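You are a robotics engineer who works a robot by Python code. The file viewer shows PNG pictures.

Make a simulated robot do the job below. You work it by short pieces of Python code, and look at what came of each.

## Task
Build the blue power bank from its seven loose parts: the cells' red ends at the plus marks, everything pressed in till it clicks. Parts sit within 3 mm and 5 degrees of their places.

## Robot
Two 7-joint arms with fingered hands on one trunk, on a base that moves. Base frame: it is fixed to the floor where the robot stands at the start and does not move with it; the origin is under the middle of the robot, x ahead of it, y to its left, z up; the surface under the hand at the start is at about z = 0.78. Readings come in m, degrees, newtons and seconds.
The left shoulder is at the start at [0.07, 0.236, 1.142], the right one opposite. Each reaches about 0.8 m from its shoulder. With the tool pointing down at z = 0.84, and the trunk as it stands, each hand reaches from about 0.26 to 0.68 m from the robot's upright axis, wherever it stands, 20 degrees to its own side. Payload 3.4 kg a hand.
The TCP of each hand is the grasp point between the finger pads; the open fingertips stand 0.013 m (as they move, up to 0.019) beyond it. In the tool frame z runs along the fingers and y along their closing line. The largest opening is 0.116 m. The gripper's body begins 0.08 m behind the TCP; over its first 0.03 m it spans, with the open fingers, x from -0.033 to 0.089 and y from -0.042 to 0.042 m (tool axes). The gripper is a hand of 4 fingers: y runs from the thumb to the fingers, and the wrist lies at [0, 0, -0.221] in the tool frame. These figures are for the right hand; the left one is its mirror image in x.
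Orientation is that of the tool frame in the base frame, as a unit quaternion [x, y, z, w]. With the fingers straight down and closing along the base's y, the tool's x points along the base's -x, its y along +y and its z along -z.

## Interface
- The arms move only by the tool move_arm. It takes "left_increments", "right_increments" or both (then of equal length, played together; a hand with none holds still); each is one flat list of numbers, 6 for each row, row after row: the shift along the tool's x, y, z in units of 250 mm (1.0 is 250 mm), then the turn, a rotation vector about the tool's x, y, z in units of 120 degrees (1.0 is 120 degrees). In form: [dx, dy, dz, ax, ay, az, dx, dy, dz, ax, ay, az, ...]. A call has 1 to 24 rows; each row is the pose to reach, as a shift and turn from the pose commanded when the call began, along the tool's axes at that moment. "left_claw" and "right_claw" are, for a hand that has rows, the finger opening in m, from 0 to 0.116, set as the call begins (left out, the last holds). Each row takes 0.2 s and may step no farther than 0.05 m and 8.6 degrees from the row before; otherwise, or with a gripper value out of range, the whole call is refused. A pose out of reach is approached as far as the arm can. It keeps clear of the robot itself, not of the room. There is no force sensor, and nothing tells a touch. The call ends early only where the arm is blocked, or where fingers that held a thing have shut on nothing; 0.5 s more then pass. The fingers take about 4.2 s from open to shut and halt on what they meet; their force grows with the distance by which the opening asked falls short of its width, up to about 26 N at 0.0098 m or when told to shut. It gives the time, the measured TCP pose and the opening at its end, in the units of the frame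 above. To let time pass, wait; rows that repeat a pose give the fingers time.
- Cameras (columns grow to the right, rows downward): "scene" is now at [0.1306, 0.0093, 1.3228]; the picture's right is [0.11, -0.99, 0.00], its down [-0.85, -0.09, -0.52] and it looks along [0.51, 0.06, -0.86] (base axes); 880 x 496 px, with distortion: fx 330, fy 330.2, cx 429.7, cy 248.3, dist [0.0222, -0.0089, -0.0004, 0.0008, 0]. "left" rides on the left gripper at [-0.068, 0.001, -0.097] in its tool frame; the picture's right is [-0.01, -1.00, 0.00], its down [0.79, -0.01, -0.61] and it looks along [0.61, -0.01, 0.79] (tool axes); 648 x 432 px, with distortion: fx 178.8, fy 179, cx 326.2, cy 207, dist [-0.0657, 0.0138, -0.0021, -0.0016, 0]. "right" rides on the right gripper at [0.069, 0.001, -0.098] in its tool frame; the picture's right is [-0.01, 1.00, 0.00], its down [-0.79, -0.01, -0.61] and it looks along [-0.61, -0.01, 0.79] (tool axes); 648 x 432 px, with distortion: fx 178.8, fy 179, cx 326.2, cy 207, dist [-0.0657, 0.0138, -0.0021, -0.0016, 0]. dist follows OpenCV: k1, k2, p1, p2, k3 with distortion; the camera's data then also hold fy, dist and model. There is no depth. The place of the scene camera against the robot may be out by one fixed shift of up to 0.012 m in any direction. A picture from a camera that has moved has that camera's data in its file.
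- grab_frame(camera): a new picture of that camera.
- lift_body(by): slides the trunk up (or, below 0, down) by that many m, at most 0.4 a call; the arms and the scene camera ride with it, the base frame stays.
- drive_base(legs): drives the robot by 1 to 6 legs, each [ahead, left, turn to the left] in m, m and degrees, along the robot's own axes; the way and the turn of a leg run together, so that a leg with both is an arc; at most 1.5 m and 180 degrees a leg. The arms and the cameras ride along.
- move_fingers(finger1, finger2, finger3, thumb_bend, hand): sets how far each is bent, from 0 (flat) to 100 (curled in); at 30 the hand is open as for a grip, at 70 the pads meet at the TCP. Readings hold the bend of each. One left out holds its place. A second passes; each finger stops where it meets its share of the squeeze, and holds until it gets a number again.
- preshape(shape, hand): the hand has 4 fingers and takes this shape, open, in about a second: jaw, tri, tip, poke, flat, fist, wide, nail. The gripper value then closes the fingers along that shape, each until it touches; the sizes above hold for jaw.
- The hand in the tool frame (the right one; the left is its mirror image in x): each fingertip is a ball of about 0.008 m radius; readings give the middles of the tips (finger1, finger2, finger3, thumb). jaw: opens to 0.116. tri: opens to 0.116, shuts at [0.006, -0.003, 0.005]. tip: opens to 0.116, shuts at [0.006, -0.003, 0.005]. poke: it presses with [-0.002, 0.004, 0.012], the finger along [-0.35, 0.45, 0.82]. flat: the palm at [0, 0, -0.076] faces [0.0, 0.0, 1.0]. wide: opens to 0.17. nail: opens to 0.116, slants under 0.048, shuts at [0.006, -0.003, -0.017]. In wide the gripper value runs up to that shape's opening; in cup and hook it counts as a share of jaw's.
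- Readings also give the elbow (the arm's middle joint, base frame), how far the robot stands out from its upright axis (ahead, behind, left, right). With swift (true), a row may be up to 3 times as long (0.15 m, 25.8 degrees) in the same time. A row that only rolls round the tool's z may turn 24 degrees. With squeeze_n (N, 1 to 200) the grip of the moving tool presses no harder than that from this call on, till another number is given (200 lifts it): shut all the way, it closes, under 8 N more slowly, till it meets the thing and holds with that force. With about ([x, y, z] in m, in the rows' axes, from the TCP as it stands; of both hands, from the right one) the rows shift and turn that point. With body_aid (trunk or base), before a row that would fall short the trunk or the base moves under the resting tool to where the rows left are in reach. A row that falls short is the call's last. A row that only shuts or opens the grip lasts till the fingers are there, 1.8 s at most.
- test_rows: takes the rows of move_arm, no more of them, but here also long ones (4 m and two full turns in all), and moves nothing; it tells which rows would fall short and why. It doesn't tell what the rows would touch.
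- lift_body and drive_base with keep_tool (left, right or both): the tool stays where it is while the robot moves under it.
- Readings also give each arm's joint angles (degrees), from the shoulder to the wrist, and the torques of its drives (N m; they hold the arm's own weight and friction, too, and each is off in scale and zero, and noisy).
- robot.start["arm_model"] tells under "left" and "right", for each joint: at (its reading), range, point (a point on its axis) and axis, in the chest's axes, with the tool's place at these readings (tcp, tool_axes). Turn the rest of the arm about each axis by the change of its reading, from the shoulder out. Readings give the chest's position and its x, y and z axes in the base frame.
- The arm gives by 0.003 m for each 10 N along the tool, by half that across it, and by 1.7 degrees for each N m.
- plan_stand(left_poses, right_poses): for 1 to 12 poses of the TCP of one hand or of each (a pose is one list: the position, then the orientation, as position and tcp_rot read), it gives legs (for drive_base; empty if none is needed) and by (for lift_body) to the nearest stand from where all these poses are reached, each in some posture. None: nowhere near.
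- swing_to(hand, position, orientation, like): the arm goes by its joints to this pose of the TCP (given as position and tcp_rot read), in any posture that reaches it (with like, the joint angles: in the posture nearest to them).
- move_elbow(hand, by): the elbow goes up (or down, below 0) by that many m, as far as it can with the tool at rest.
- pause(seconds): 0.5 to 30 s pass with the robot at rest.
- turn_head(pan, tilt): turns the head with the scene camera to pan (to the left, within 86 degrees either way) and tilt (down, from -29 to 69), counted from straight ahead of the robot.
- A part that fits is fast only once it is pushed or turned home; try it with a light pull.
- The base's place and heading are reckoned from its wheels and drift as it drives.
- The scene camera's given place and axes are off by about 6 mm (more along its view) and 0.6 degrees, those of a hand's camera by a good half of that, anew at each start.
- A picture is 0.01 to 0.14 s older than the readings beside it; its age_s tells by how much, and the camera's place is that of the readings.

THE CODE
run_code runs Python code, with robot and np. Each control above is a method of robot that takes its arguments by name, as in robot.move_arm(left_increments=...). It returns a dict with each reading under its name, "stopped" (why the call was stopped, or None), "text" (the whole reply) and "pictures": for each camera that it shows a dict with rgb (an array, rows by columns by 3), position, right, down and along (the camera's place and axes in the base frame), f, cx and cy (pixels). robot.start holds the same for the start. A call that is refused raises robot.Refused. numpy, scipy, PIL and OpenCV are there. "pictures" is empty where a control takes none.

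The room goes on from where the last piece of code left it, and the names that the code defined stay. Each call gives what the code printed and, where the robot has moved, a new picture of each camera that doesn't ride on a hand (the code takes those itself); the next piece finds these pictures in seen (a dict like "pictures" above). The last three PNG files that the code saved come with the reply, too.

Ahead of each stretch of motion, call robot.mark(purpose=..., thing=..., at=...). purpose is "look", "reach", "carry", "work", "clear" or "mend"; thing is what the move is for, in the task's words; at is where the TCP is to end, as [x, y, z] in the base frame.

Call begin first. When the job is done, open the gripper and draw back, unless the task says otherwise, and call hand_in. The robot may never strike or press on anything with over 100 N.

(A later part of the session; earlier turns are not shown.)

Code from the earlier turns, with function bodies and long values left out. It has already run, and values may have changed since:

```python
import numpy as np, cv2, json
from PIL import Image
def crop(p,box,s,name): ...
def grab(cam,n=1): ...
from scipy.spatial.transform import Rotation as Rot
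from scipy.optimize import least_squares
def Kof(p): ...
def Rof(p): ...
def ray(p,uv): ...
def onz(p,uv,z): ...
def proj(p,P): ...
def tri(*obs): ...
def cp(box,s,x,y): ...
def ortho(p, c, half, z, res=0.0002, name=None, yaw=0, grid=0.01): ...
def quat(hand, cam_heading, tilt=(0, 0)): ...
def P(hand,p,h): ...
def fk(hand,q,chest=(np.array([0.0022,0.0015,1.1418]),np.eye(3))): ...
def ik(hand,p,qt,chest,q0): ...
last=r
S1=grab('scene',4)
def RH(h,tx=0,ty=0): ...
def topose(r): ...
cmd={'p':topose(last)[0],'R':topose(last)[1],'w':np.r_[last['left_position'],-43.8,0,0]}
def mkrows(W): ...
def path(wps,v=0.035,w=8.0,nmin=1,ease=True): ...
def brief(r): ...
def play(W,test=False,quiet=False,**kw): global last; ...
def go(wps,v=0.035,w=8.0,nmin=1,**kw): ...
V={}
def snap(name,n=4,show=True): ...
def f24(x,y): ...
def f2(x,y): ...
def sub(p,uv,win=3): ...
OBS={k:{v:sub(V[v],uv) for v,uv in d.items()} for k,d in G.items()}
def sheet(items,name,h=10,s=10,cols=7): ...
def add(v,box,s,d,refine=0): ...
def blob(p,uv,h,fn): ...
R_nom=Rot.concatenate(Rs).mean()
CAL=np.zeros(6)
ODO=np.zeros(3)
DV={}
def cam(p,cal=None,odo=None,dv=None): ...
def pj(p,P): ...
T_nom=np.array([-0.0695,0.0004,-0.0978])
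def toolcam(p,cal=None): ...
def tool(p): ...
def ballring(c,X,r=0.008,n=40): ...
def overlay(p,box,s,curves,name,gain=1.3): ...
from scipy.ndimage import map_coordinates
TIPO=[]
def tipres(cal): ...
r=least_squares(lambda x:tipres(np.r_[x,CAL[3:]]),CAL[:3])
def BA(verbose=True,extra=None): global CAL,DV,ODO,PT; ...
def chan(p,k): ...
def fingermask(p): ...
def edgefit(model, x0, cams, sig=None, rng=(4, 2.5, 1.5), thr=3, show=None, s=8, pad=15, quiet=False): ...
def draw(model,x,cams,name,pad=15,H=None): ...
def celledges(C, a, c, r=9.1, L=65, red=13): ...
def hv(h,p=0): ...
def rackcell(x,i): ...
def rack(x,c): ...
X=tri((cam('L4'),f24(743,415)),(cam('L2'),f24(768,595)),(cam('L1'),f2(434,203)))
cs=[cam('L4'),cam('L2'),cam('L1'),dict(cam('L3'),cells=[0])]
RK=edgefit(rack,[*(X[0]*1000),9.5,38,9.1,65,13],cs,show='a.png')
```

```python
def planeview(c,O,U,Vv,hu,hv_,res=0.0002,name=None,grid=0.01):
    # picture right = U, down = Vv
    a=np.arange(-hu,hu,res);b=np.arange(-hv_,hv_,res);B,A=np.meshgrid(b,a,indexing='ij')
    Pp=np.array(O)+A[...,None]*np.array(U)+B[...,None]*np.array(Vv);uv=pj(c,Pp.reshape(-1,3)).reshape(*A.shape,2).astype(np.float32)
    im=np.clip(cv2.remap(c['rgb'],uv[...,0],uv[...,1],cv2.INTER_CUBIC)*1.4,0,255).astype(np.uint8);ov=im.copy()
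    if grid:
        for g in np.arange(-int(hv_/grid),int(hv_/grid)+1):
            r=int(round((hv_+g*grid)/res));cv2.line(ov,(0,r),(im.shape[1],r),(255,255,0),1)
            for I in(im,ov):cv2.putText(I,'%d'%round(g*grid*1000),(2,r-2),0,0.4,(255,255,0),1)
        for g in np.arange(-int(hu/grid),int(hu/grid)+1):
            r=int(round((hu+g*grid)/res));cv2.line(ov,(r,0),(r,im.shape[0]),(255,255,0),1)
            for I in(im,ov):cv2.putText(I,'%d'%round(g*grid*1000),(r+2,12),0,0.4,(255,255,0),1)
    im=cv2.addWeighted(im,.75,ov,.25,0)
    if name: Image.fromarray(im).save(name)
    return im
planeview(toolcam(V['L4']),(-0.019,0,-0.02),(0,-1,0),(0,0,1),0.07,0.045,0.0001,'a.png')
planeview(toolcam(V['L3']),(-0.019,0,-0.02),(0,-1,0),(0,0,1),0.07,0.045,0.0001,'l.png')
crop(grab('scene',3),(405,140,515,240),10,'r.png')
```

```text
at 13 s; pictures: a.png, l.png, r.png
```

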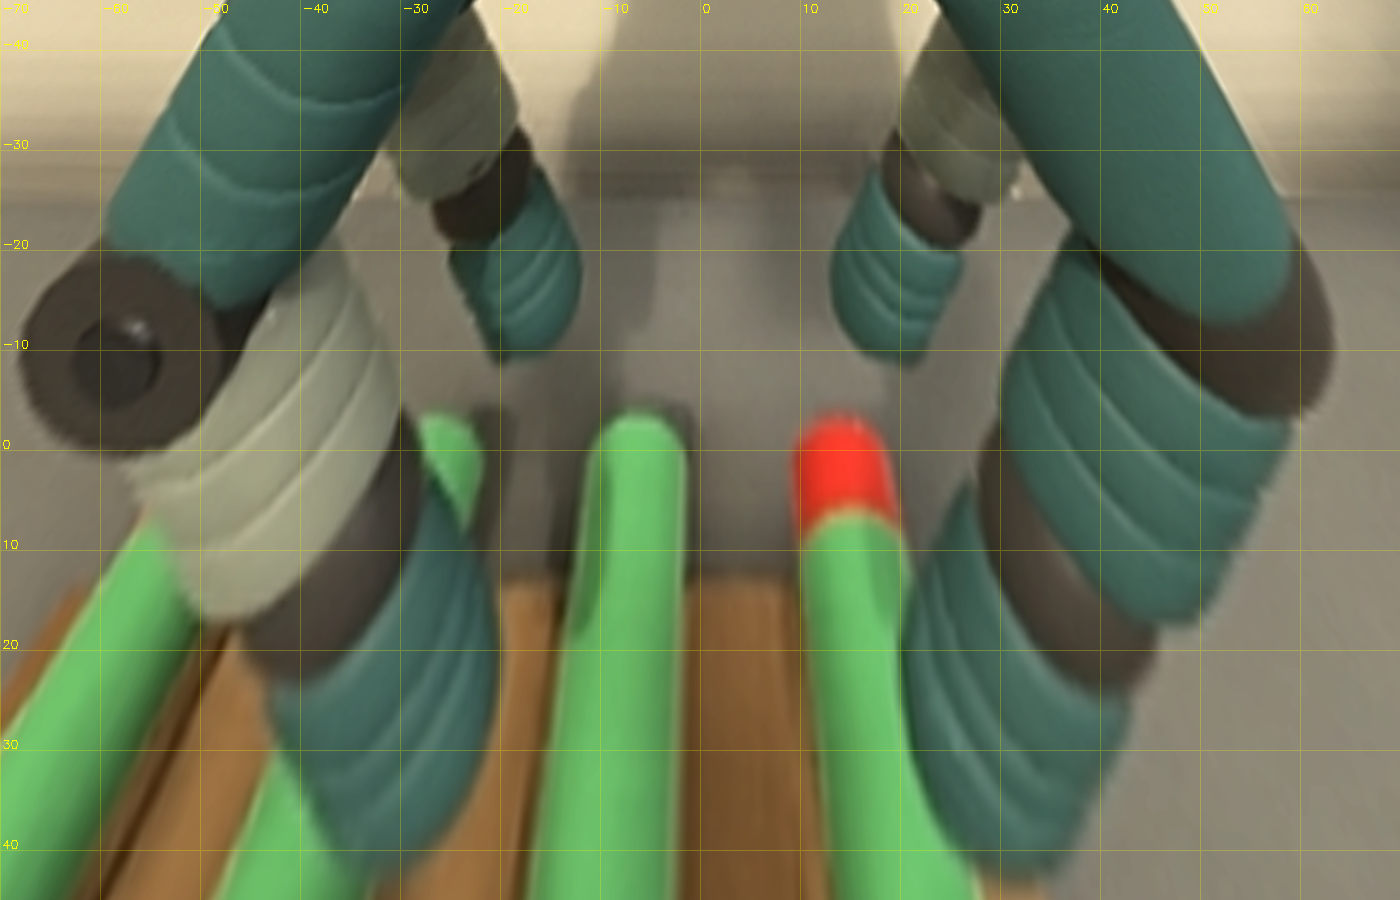

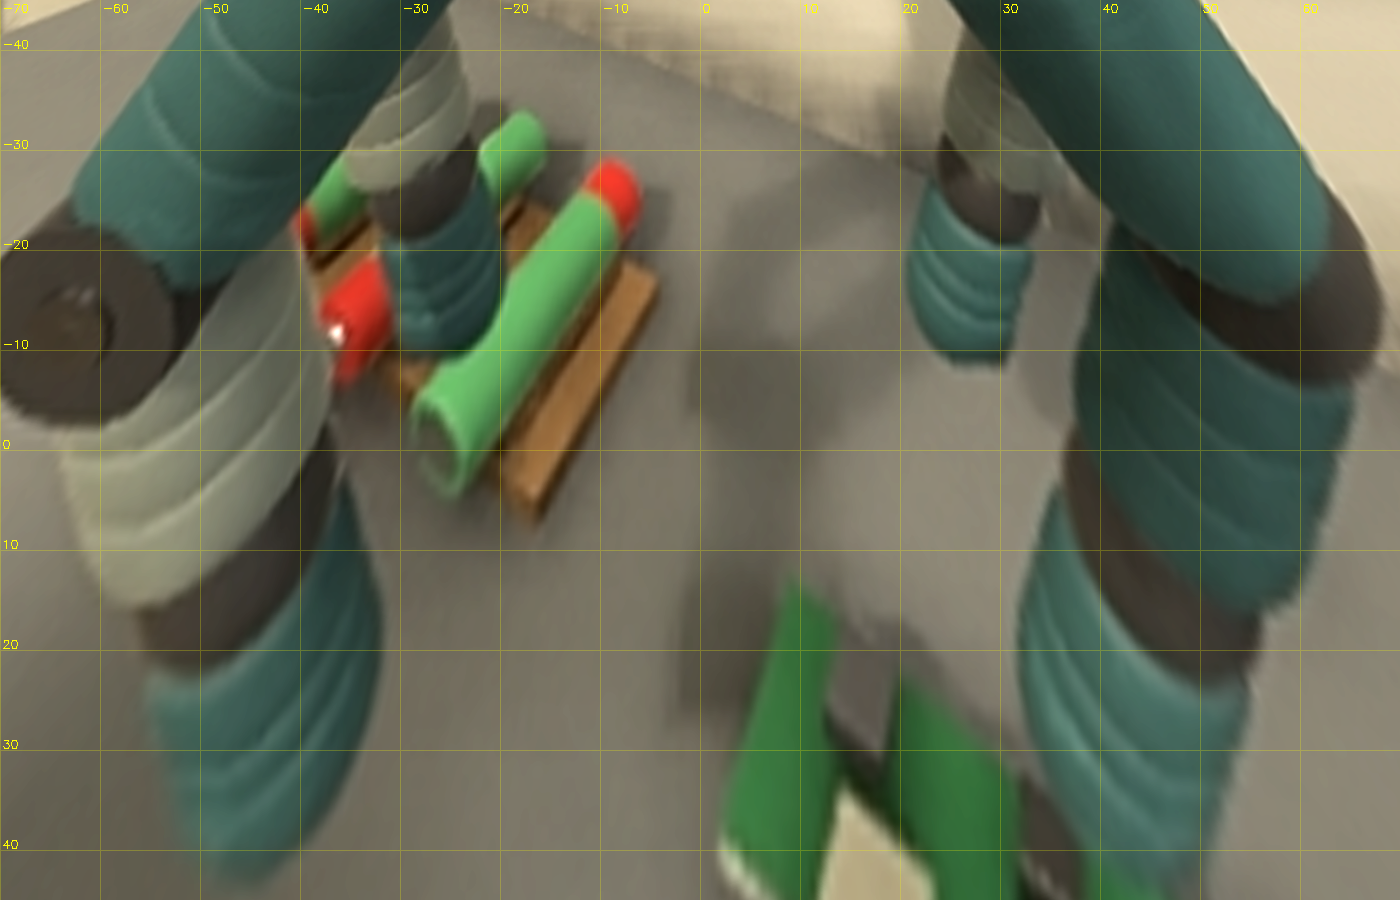

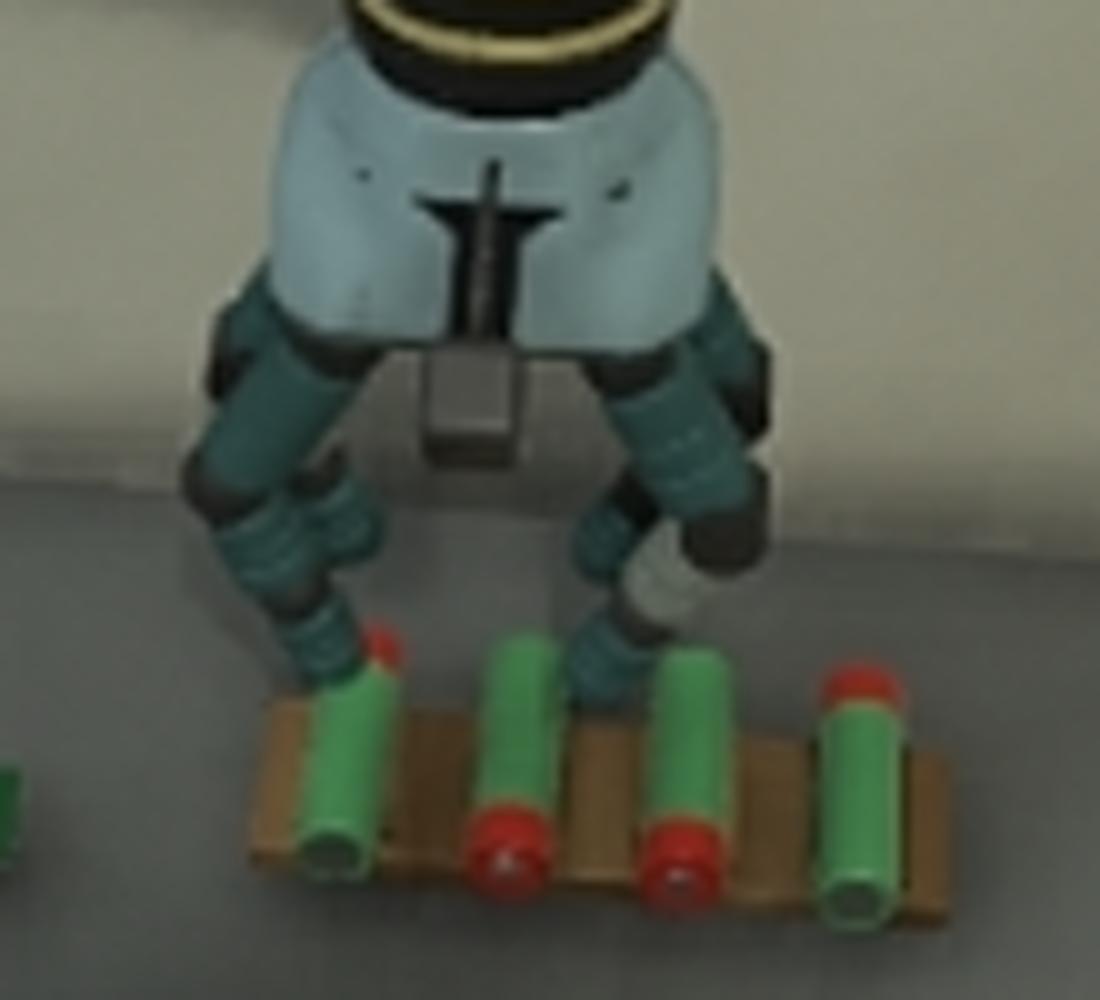

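```python
overlay(V['L3'],(450,0,648,95),8,[],'a.png',1.8);overlay(V['L4'],(570,55,648,170),9,[],'l.png',2.0)
ortho(cam('L0'),(0.5,0.45),(0.12,0.15),0.78,0.00025,'r.png',grid=0.02);
print(tri((cam('L1'),f2(113,617)),(S1,(180,84))))
```

```text
(array([0.6393, 0.6192, 1.02  ]), [array([ 3.7, -1.9]), array([-0.9, -2.6])])
at 13 s; pictures: a.png, l.png, r.png
```

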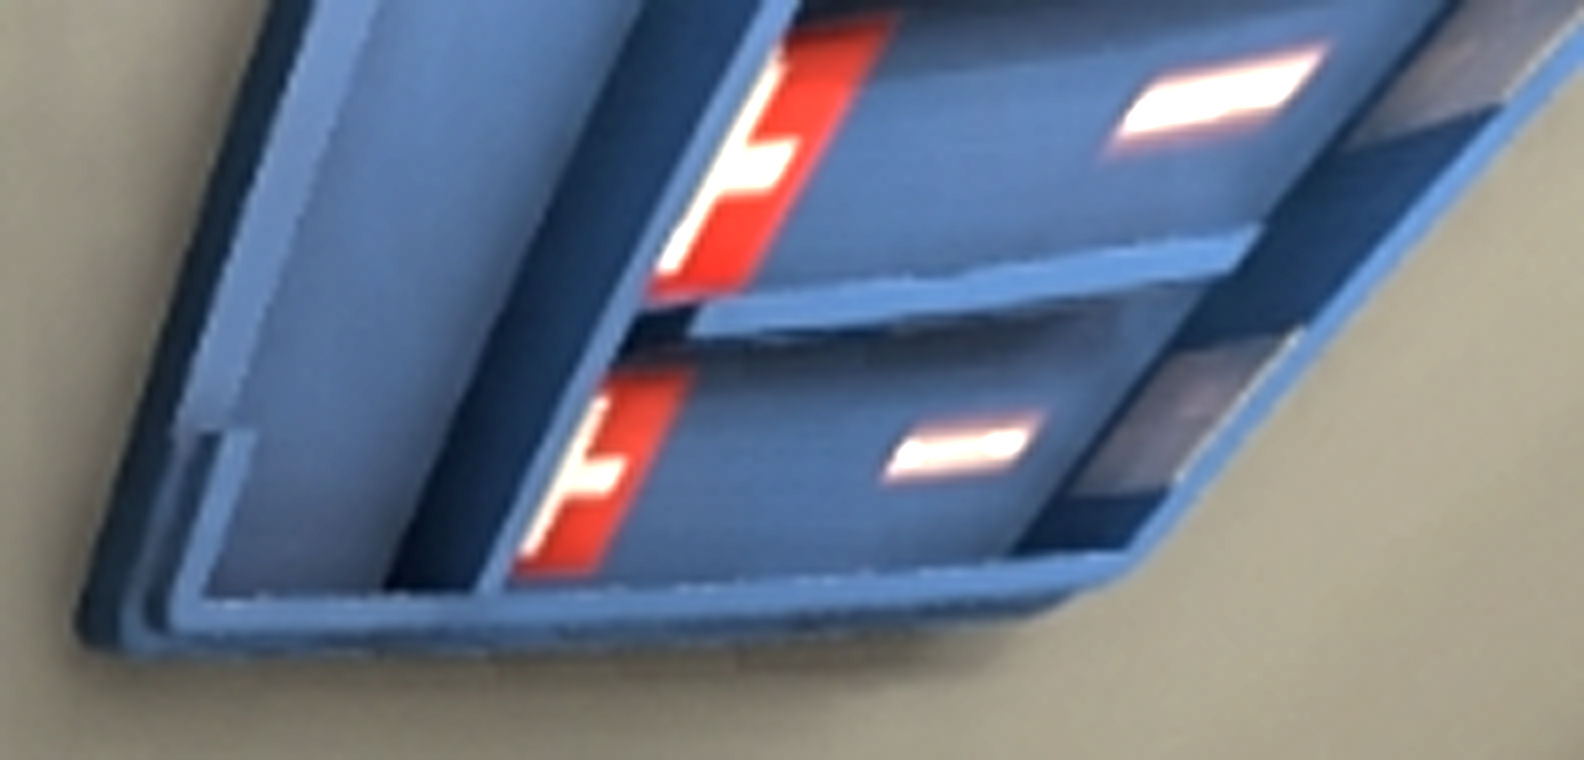

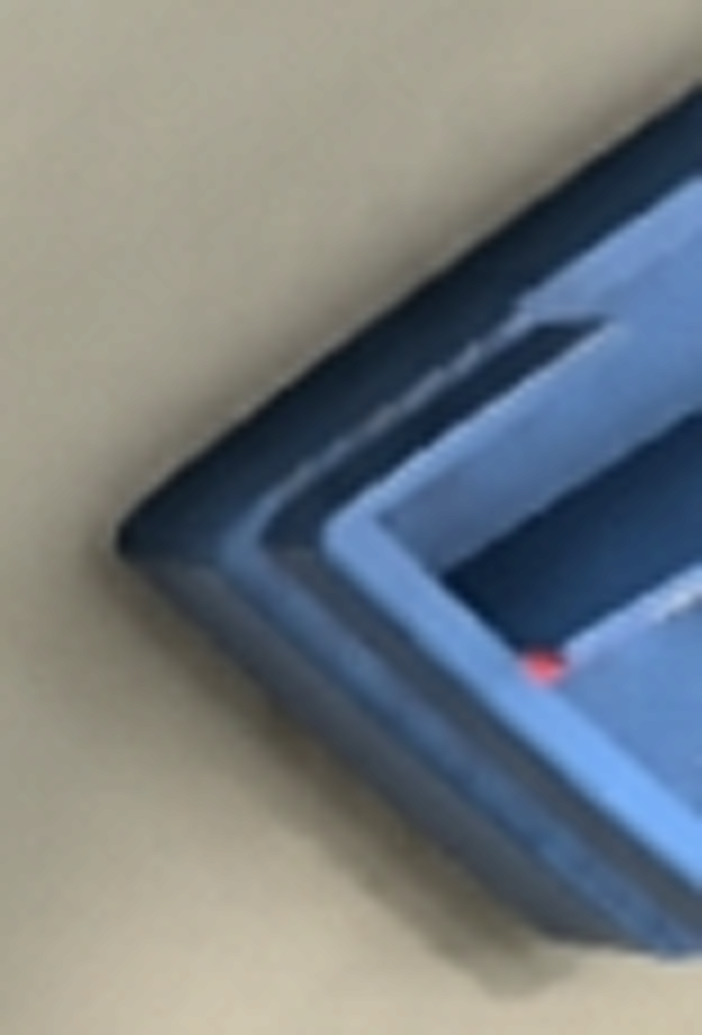

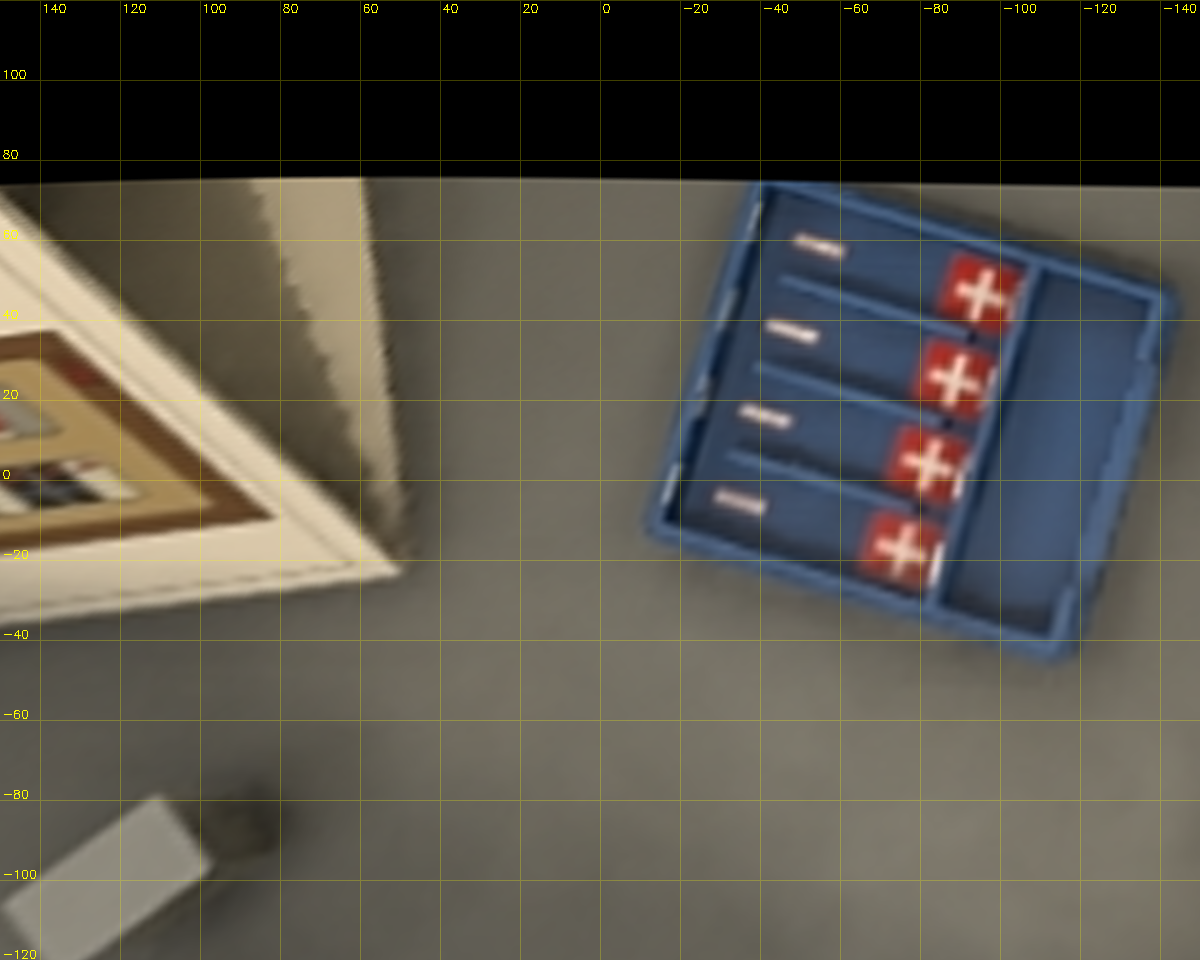

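```python
add('L3',(450,0),8,{'TinFP':(205,600),'TlipI':(255,431),'TlipO':(221,433),'TdivB':(474,592),'TdivC':(503,590),'Tm4':(964,449),'Tm3':(1218,95),'TinFM':(1122,546),'Trib3p':(694,322),'Trib3m':(1247,247)})
add('L2',(340,0),10,{'TinFP':(487,577),'TlipI':(412,433),'TlipO':(385,452),'TdivB':(780,346),'TdivC':(806,320),'Tp4':(838,120)})
add('L4',(570,55),9,{'TinFP':(372,520),'TlipI':(650,345),'TlipO':(615,320)});del OBS['TlipI']['L4']
add('L0',(215,0),10,{'TinFP':(783,240),'TdivB':(612,184),'TdivC':(592,177),'Tp4':(527,237),'Tm4':(266,143),'Tm3':(261,319),'TinFM':(155,12),'Trib3p':(518,320),'Trib3m':(220,213)})
for k in ('tabFR','post'): OBS.pop(k)
BA(('T',))
c=cam('L0');zt=PT['TinFP'][2]
for n,uv in (('inNP',(697,830)),('inNM',(157,665))): print(n,onz(c,cp((215,0),10,*uv),zt))
for n,uv in (('p3',(514,404)),('p2',(500,560)),('p1',(487,703)),('m2',(258,481)),('m1',(255,632))): print(n,onz(c,cp((215,0),10,*uv),PT['Tp4'][2]))
# poster's right edge as the meeting of two viewing planes
def vplane(c,a,b):
    o,d1=ray(c,a);_,d2=ray(c,b);n=np.cross(d1,d2);return n/np.linalg.norm(n),o
n1,o1=vplane(cam('L0'),f2(398,153),f2(215,0));n2,o2=vplane(cam('L1'),f2(113,617),f2(365,501))
for z in (0.78,0.88,0.95,1.02): print(z,np.linalg.solve([n1,n2,[0,0,1]],[n1@o1,n2@o2,z]))
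```

```text
CAL [-8.7482 -1.9499 -5.1327 -0.0056  0.4526 -0.1178] [0.6612 0.4638 0.8337 0.1527 0.1231 0.1648] ODO [ 1.8375 -2.797  -1.2908] cost 42.47726194817586
L0 [ 0.   -0.    0.07 -0.01  0.01  0.  ] rms 0.2
L1 [ 0.02  0.08  0.07  0.06  0.   -0.02] rms 0.09
L2 [ 0.33  0.2  -0.71  0.13 -0.07 -0.01] rms 0.19
L3 [-0.36 -0.39  0.59 -0.03  0.04  0.02] rms 0.16
L4 [-0.    0.06 -0.11 -0.05 -0.01  0.02] rms 0.12
TinFP [0.5425 0.3107 0.7912] [0.8 0.6 1.1] 0.5
TlipI [0.5288 0.3136 0.7917] [0.8 0.7 1.3] 0.0
TlipO [0.528 0.311 0.791] [0.8 0.6 1.1] 0.5
TdivB [0.5502 0.3371 0.794 ] [0.9 0.7 1.3] 0.5
TdivC [0.5508 0.3396 0.7945] [0.9 0.7 1.3] 0.3
Tm4 [0.558  0.3953 0.7809] [1.  1.  1.6] 0.0
Tm3 [0.5367 0.4023 0.7802] [1.1 1.  1.6] 0.1
TinFM [0.571  0.4055 0.7895] [1.1 1.  1.6] 0.1
Trib3p [0.5346 0.3562 0.789 ] [0.9 0.9 1.5] 0.2
Trib3m [0.5484 0.4027 0.7883] [1.1 1.  1.5] 0.2
Tp4 [0.5457 0.3549 0.7802] [1.1 1.4 3.6] 0.3
inNP [0.4614 0.3357 0.7912]
inNM [0.4892 0.43   0.7912]
p3 [0.5248 0.3611 0.7802]
p2 [0.5032 0.3677 0.7802]
p1 [0.4821 0.3743 0.7802]
m2 [0.5155 0.4086 0.7802]
m1 [0.494  0.415  0.7802]
0.78 [0.482  0.5068 0.78  ]
0.88 [0.5338 0.5027 0.88  ]
0.95 [0.57   0.4997 0.95  ]
1.02 [0.6063 0.4968 1.02  ]
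at 13 s; pictures: none, as the robot has not moved
```

```python
def towp(p,R,h0):
    r=least_squares(lambda x:(RH(*x).inv()*R).as_rotvec(degrees=True),[h0,0,0]);return np.r_[p,r.x]
def meas(v=None):
    p=V[v] if v else grab('left',1)
    return towp(*tool(p),cmd['w'][3])
ERR=np.zeros(6)
def sync(v=None):
    global ERR
    m=meas(v);ERR=m-cmd['w'];print('at',m,'ERR',np.round(ERR[:3]*1000,1),np.round(ERR[3:],2));return m
def aim(w): return np.array(list(w)+[0]*(6-len(w)),float)-ERR
def at(C,off,h,tx=0,ty=0,dz=0):
    # TCP way point that puts the tool-frame point off at C
    return np.r_[np.array(C)+[0,0,dz]-RH(h,tx,ty).apply(off),h,tx,ty]
def snap(name,n=3,show=True,box=(0,0,648,330),s=2.4):
    grab('left',1);p=grab('left',n);p['r']={k:v for k,v in last.items() if k!='pictures'};p['cmd']=cmd['w'].copy();V[name]=p
    if show: overlay(p,box,s,[],show if isinstance(show,str) else 'l.png')
    return p
sync('L4')
cs=[cam('L4'),cam('L2'),cam('L1'),dict(cam('L3'),cells=[0])]
RK=edgefit(rack,RK,cs)
C=rackcell(RK,0);print(C)
g=at(C,(0,0,0.0075),187.7,-5)
robot.mark(purpose='reach',thing='first cell',at=list(g[:3]))
go([aim(g+[0,0,0.020,0,0,0])],v=0.012,left_claw=0.024)
snap('L5',box=(180,100,470,280),s=5);sync('L5');
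```

```text
at [  0.6346   0.0676   0.8522 187.5965  -0.008   -0.3045] ERR [-0.4 -0.4  2.2] [ 0.1  -0.01 -0.3 ]
fit [636.88  55.37 797.73   7.31  37.69   9.23  61.55  10.64] sd [0.08 0.06 0.12 0.08 0.04 0.05 0.19 0.12] n [157, 184, 201, 39] med 0.26
[0.6321 0.0928 0.7977]
t 14.3 stop None pos [0.6302 0.0925 0.825 ] err mm [-2.2 -1.3  2. ] rot err [ 0.04 -0.17  0.01] w 0.0251 q [-19.1, 114.2, -18.4, 98.3, -63.2, 46.7, 139.1] tq [10.34, 14.09, 5.05, -1.49, 0.12, -0.08, -0.07]
at [  0.6331   0.0926   0.8234 187.5377  -5.0415   0.0039] ERR [ 0.7 -1.2  0.5] [-0.07 -0.05 -0.3 ]
at 14 s; pictures: scene, l.png
```

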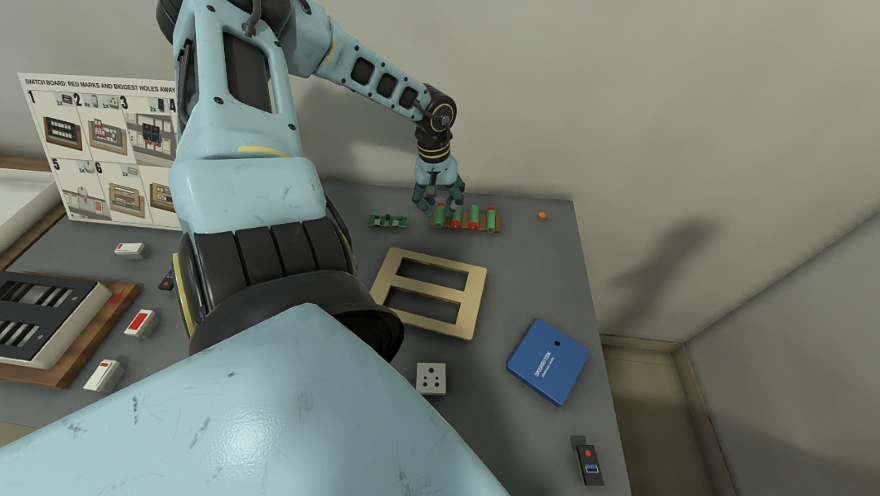

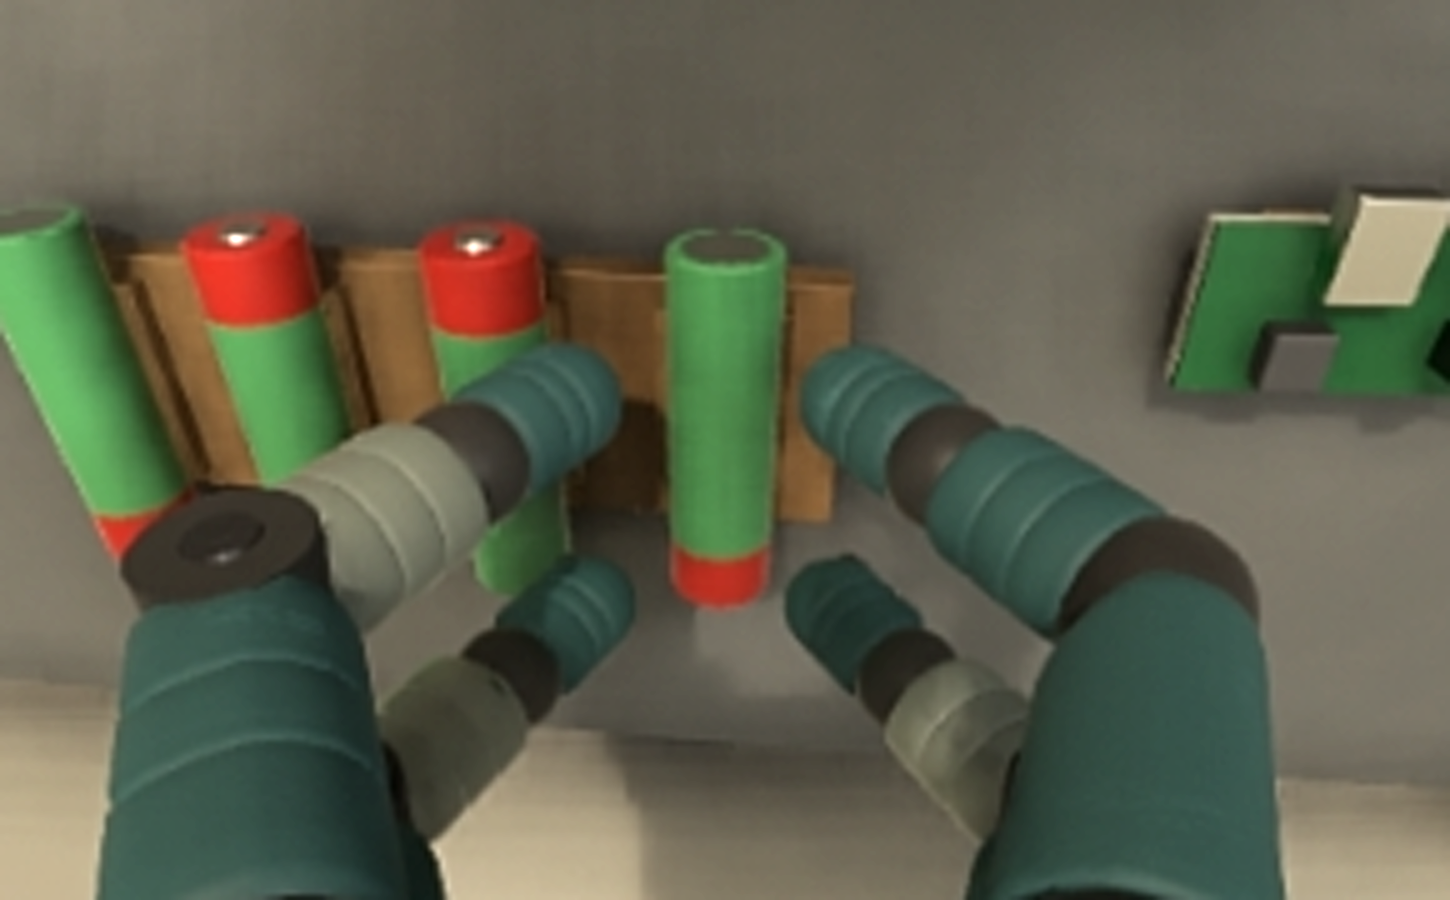

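```python
import time
snap('L5',show=False);sync('L5')
def onecell(x,c): return celledges(np.array(x[:3])/1000,hv(x[3],x[4]),c,*CD)
RK=edgefit(rack,RK,[cam('L5'),cam('L4'),cam('L2'),dict(cam('L3'),cells=[0])]);CD=RK[5:8]
draw(rack,RK,[cam('L5')],'a.png',H=1400)
x=edgefit(onecell,[*rackcell(RK,0)*1000,7.4,0],[cam('L5'),cam('L4'),cam('L2'),cam('L3')],sig=[9,9,9,5,.1],show='l.png')
c=cam('L5');print('plate corner',tri((c,cp((180,100),5,852,288)),(cam('L3'),f24(697,473)))) ;print('plate corner far',tri((c,cp((180,100),5,831,520)),(cam('L3'),f24(752,529)),(cam('L2'),f24(833,547))))
```

```text
at [  0.6331   0.0926   0.8234 187.5377  -5.0415   0.0039] ERR [ 0.7 -1.2  0.5] [-0.07 -0.05 -0.3 ]
fit [637.18  54.87 796.43   7.25  37.71   9.31  62.42  11.19] sd [0.1  0.07 0.16 0.08 0.05 0.05 0.19 0.11] n [145, 161, 200, 44] med 0.3
fit [632.23  92.01 796.33   7.09   0.01] sd [0.22 0.11 0.27 0.33 0.1 ] n [53, 43, 43, 45] med 0.35
plate corner (array([0.6039, 0.1075, 0.7932]), [array([-0.1, -1.2]), array([0.4, 0.6])])
plate corner far (array([0.6538, 0.1155, 0.7858]), [array([0.3, 0.1]), array([-0.6,  0.5]), array([ 0.1, -0.5])])
at 14 s; pictures: a.png, l.png
```

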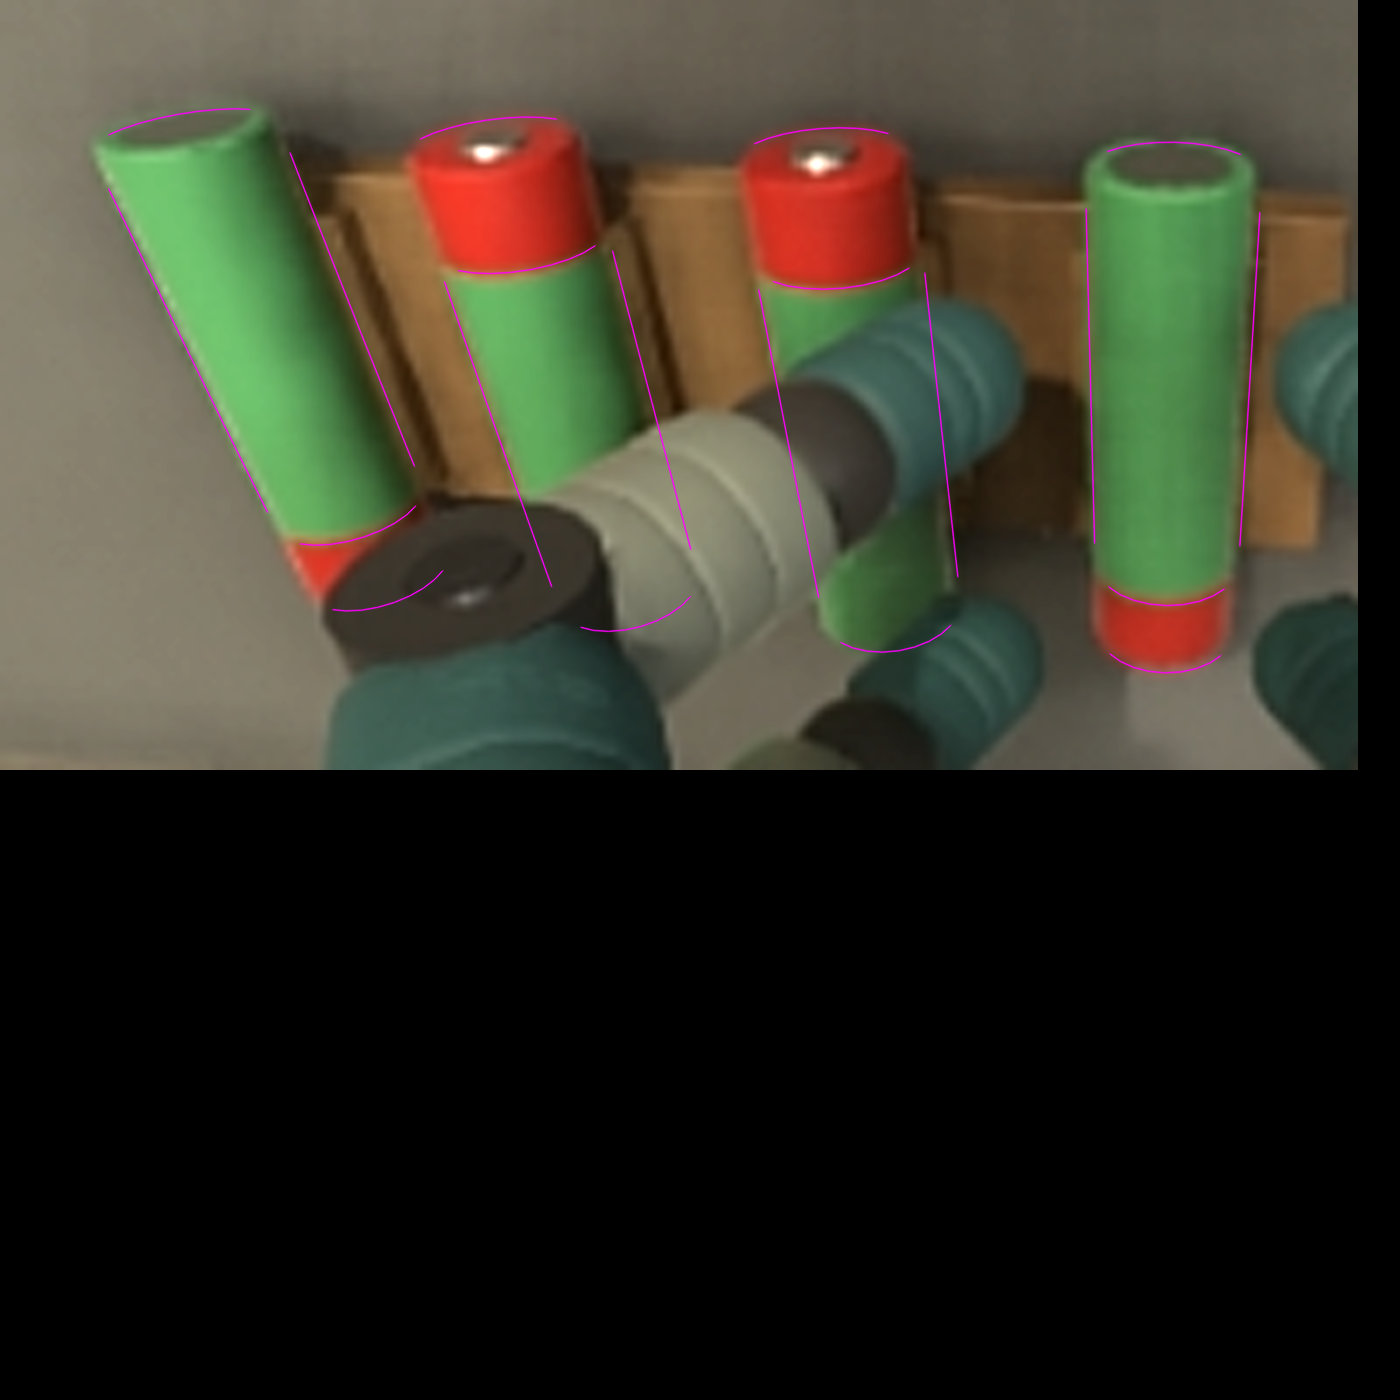

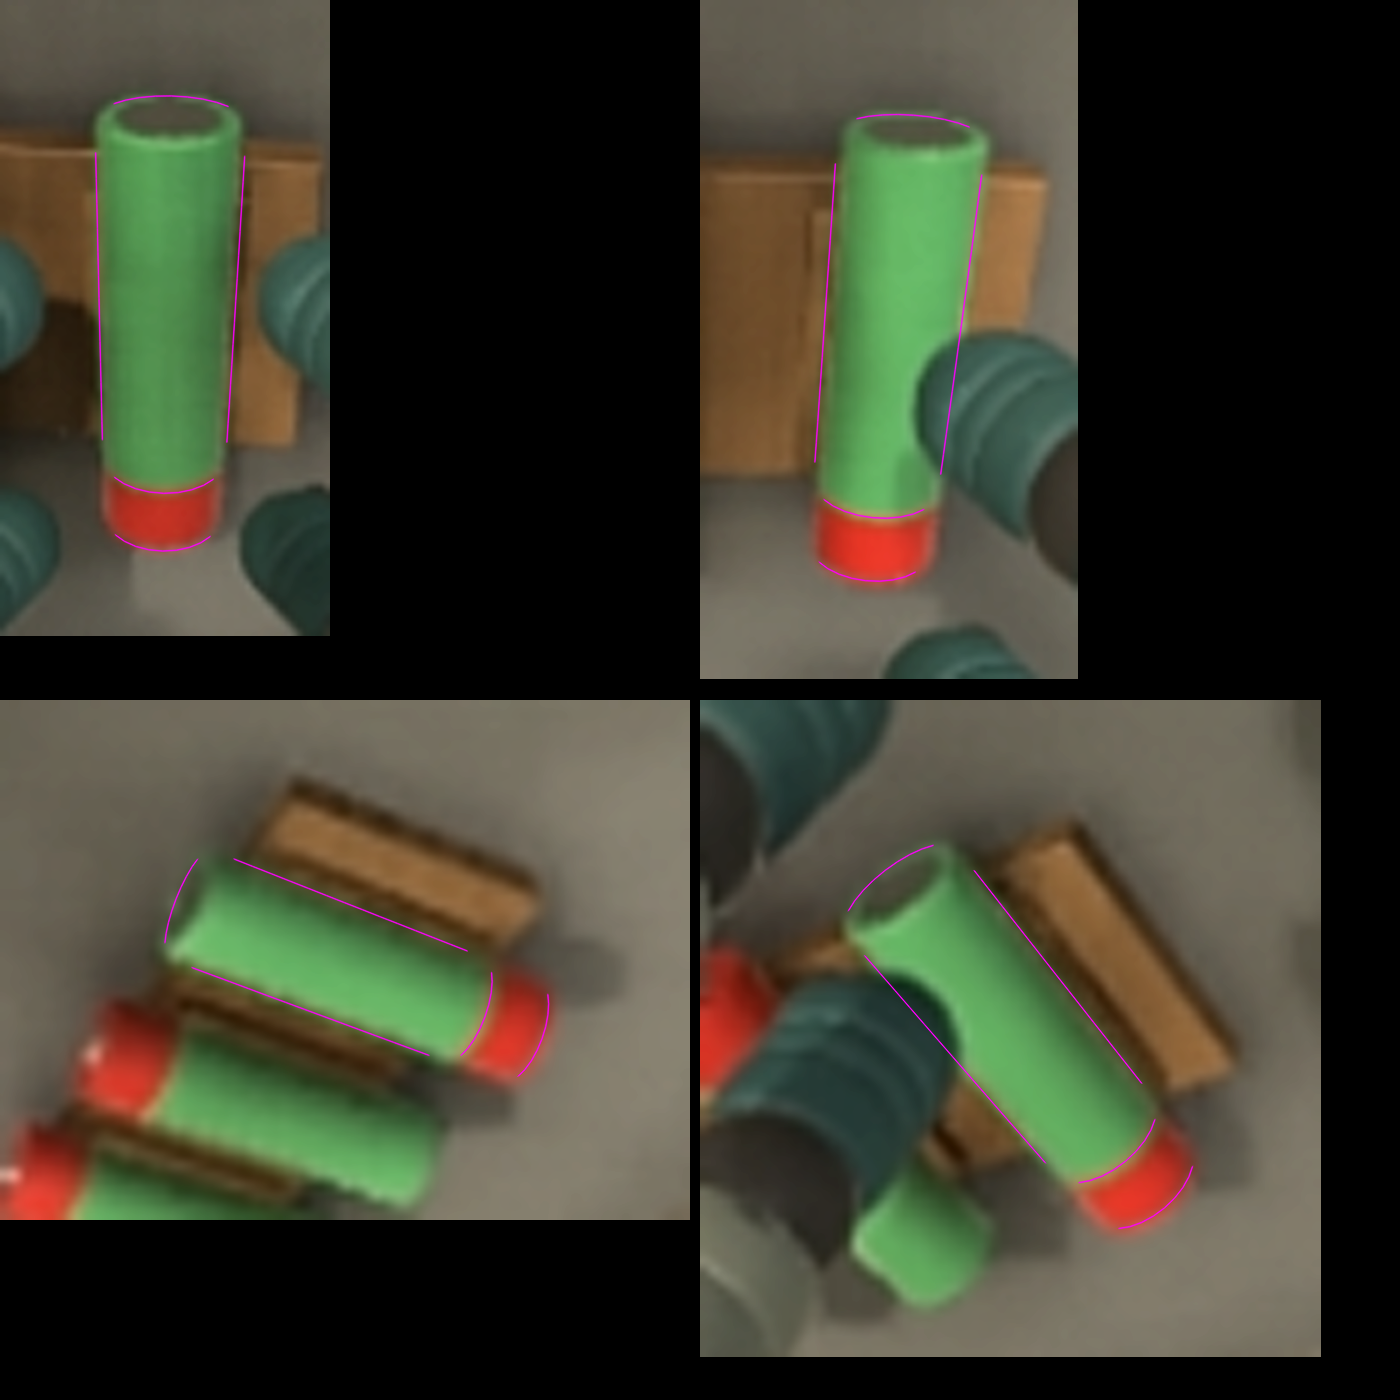

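```python
def hold(n=1,**kw): return play([cmd['w'].copy()]*n,**kw)
C=np.array([0.6323,0.0921,0.7957])
g=at(C,(0,0,0.007),187.4,-5)
robot.mark(purpose='reach',thing='first cell',at=list(g[:3]))
go([aim(g)],v=0.008)
r=hold(1,left_claw=0.0,squeeze_n=12);print(r['left_fingertips'],r['left_bend'])
snap('L6',box=(180,100,470,280),s=5,show='a.png');sync('L6')
if 0.012<r['left_width']<0.021:
    robot.mark(purpose='carry',thing='first cell',at=[0.53,0.382,0.81])
    r=go([cmd['w']+[-0.004,0.003,0.03,0,0,0]],v=0.01);print(r['left_fingertips'])
    snap('L7',box=(180,100,470,280),s=5)
```

```text
t 15.5 stop None pos [0.6297 0.0937 0.8051] err mm [-1.8 -0.2  2.9] rot err [ 0.   -0.16 -0.13] w 0.0251 q [-24.2, 112.4, -15.3, 97.1, -65.1, 44.9, 139.8] tq [9.12, 13.56, 5.2, -1.42, -0.07, -0.08, 0.0]
t 16.6 stop None pos [0.6297 0.0937 0.8051] err mm [-1.8 -0.2  2.9] rot err [ 0.   -0.16 -0.13] w 0.0122 q [-24.2, 112.4, -15.3, 97.1, -65.1, 44.9, 139.8] tq [10.02, 13.84, 4.73, -1.41, 0.02, -0.01, -0.01]
[[-0.0188, 0.0146, 0.0038], [0.019, 0.0156, 0.0035], [0.0191, -0.0126, 0.0044], [-0.0194, -0.0124, 0.004]] [65.0, 66.0, 67.0, 66.0]
at [  0.6321   0.0934   0.8044 187.6331  -5.015    0.0358] ERR [ 0.6 -0.5  2.2] [ 0.17 -0.06 -0.26]
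t 20.4 stop stopped in row 5 (left hand): the held thing left the tool; the commanded pose is now the measured one pos [0.6258 0.0964 0.8354] err mm [-1.7 -0.5  3.2] rot err [ 0.   -0.16 -0.13] w 0.0 q [-15.3, 115.9, -22.1, 100.2, -62.0, 46.4, 138.7] tq [9.99, 15.49, 5.03, -1.54, 0.15, 0.04, -0.05]
time_s: 20.4
left_position: [0.6258, 0.0964, 0.8354]
left_tcp_rot: [0.997, 0.066, 0.004, 0.043]
left_width: 0.0
left_shape: jaw
left_bend: [70.0, 70.0, 70.0, 70.0]
left_fingertips: [[-0.0192, 0.0083, 0.0047], [0.019, 0.009, 0.0048], [0.0184, -0.0084, 0.0052], [-0.019, -0.0056, 0.0047]]
left_joint angles: [-15.3, 115.9, -22.1, 100.2, -62.0, 46.4, 138.7]
left_joint torques: [9.99, 15.49, 5.03, -1.54, 0.15, 0.04, -0.05]
left_elbow: [0.4272, 0.2665, 1.2403]
right_position: [0.3246, -0.4684, 1.0434]
right_tcp_rot: [0.374, 0.927, 0.0, -0.002]
right_width: 0.116
right_shape: jaw
right_bend: [30.0, 30.0, 30.0, 30.0]
right_fingertips: [[0.0196, 0.0665, 0.0046], [-0.0194, 0.0654, 0.0047], [-0.0191, -0.0653, 0.0057], [0.0187, -0.066, 0.0047]]
right_joint angles: [92.8, 19.2, -69.9, 66.1, -96.4, 110.3, 136.2]
right_joint torques: [15.31, -0.58, 6.18, 0.32, -0.04, -0.02, -0.36]
right_elbow: [0.0328, -0.4495, 1.1643]
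left joints allow a turn about the tool's z of: [310.0, -70.0]
trunk travel left (down, up): [-0.648, 0.292]
robot x, y, heading: [-0.0008, -0.0005, -43.9]
stands out: [0.608, 0.263, 0.574, 0.374]
chest position: [0.0033, -0.0005, 1.1413]
chest axes: [[0.7207, -0.6933, -0.0027], [0.6933, 0.7207, -0.0013], [0.0028, -0.0009, 1.0]]
head pan, tilt: [58.0, 52.0]
stopped in row 5 (left hand): the held thing left the tool; the commanded pose is now the measured one
Traceback (most recent call last):
  File "code22", line 11, in <module>
    r=go([cmd['w']+[-0.004,0.003,0.03,0,0,0]],v=0.01);print(r['left_fingertips'])
  File "code9", line 39, in go
    def go(wps,v=0.035,w=8.0,nmin=1,**kw): return play(path(wps,v,w,nmin),**kw)
                                                  ~~~~^^^^^^^^^^^^^^^^^^^^^^^^^
  File "code9", line 37, in play
    if r['stopped']: print(r['text']); raise RuntimeError('stopped')
                                       ^^^^^^^^^^^^^^^^^^^^^^^^^^^^^
RuntimeError: stopped
at 21 s; pictures: scene, a.png
```

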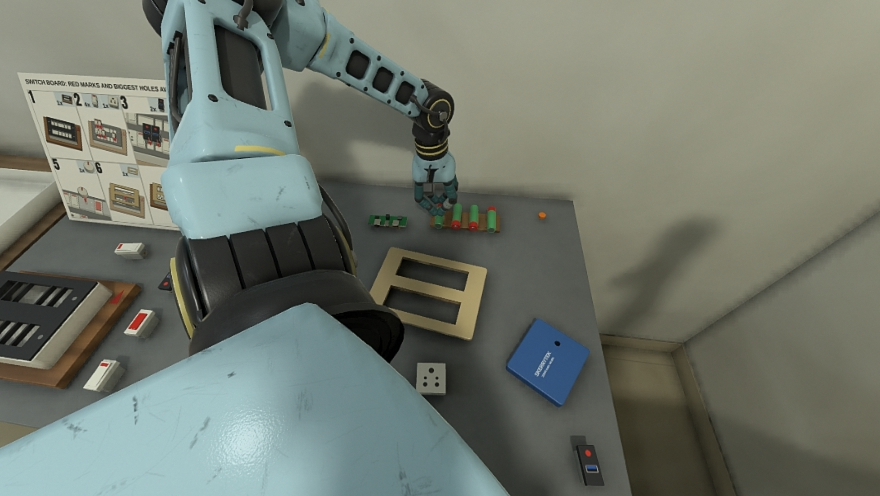

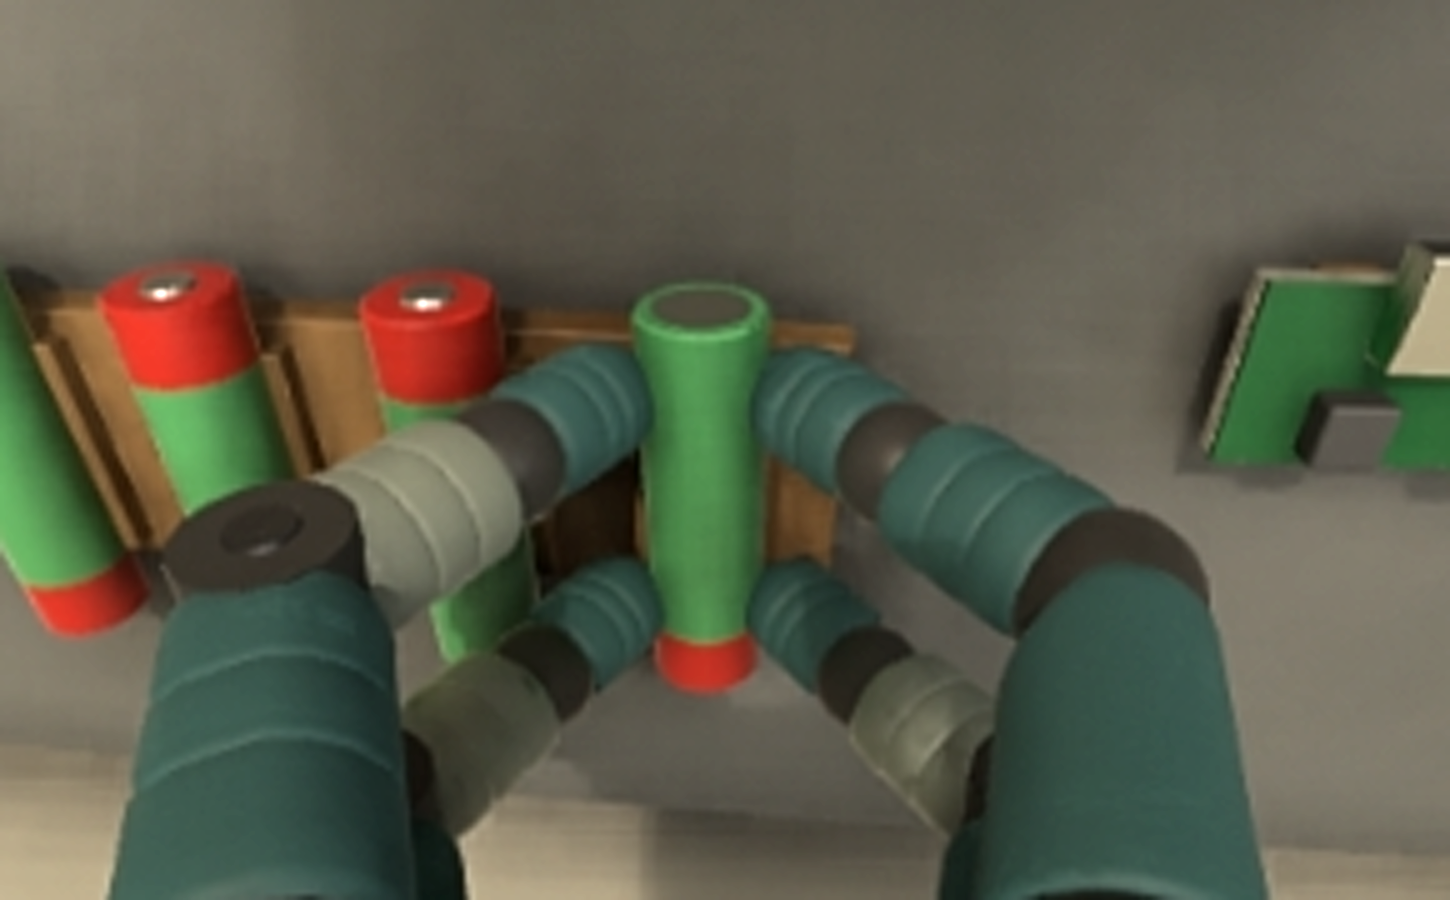

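```python
snap('L7',box=(180,100,470,280),s=5)
T_old=T_nom.copy();T_nom=np.array([-0.0681,0.0006,-0.0972]);CAL[:3]+=(T_old-T_nom)*1000
for v,p in V.items():
    if 'cmd' in p:
        a=towp(*tool(p),p['cmd'][3])-p['cmd'];b=towp(*topose(p['r']),p['cmd'][3])-p['cmd'];k=[1000]*3+[1]*3
        print(v,np.round(a*k,2),np.round(b*k,2))
items=[]
ims=[]
for v,w in (('L1',0.116),('L0',0.116),('L2',0.09),('L5',0.024)):
    c=toolcam(V[v]);row=[]
    for sx,sy in ((-1,1),(-1,-1),(1,1),(1,-1)):
        X=np.array([sx*0.019,sy*(w/2+0.008),0.005]);u=pj(c,X)[0].round().astype(int)
        row.append(overlay(c,(u[0]-18,u[1]-18,u[0]+18,u[1]+18),9,[(pj(c,ballring(c,X)),(255,0,255))],None,1.6))
    ims.append(np.hstack(row))
Image.fromarray(np.vstack(ims)).save('a.png')
```

```text
L2 [-0.71 -0.55  2.54  0.01 -0.09 -0.05] [ 0.   -2.    1.9  -0.18 -0.05 -0.1 ]
L3 [-0.73  0.33  1.93 -0.28  0.2   0.1 ] [-2.8  -0.7   2.6  -0.28  0.25  0.07]
L4 [-1.79 -0.38  2.84  0.1  -0.01 -0.3 ] [-1.3  -0.2   1.9   0.18  0.02 -0.23]
L5 [-0.72 -1.14  1.06 -0.07 -0.05 -0.3 ] [-2.18 -1.3   2.03 -0.02  0.04 -0.17]
L6 [-0.81 -0.49  2.76  0.17 -0.06 -0.26] [-1.82 -0.21  2.9   0.11  0.   -0.17]
L7 [-2.7  -1.05  1.83  0.1  -0.04 -0.37] [-1.72 -0.51  3.2   0.11  0.   -0.17]
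at 21 s; pictures: l.png, a.png
```

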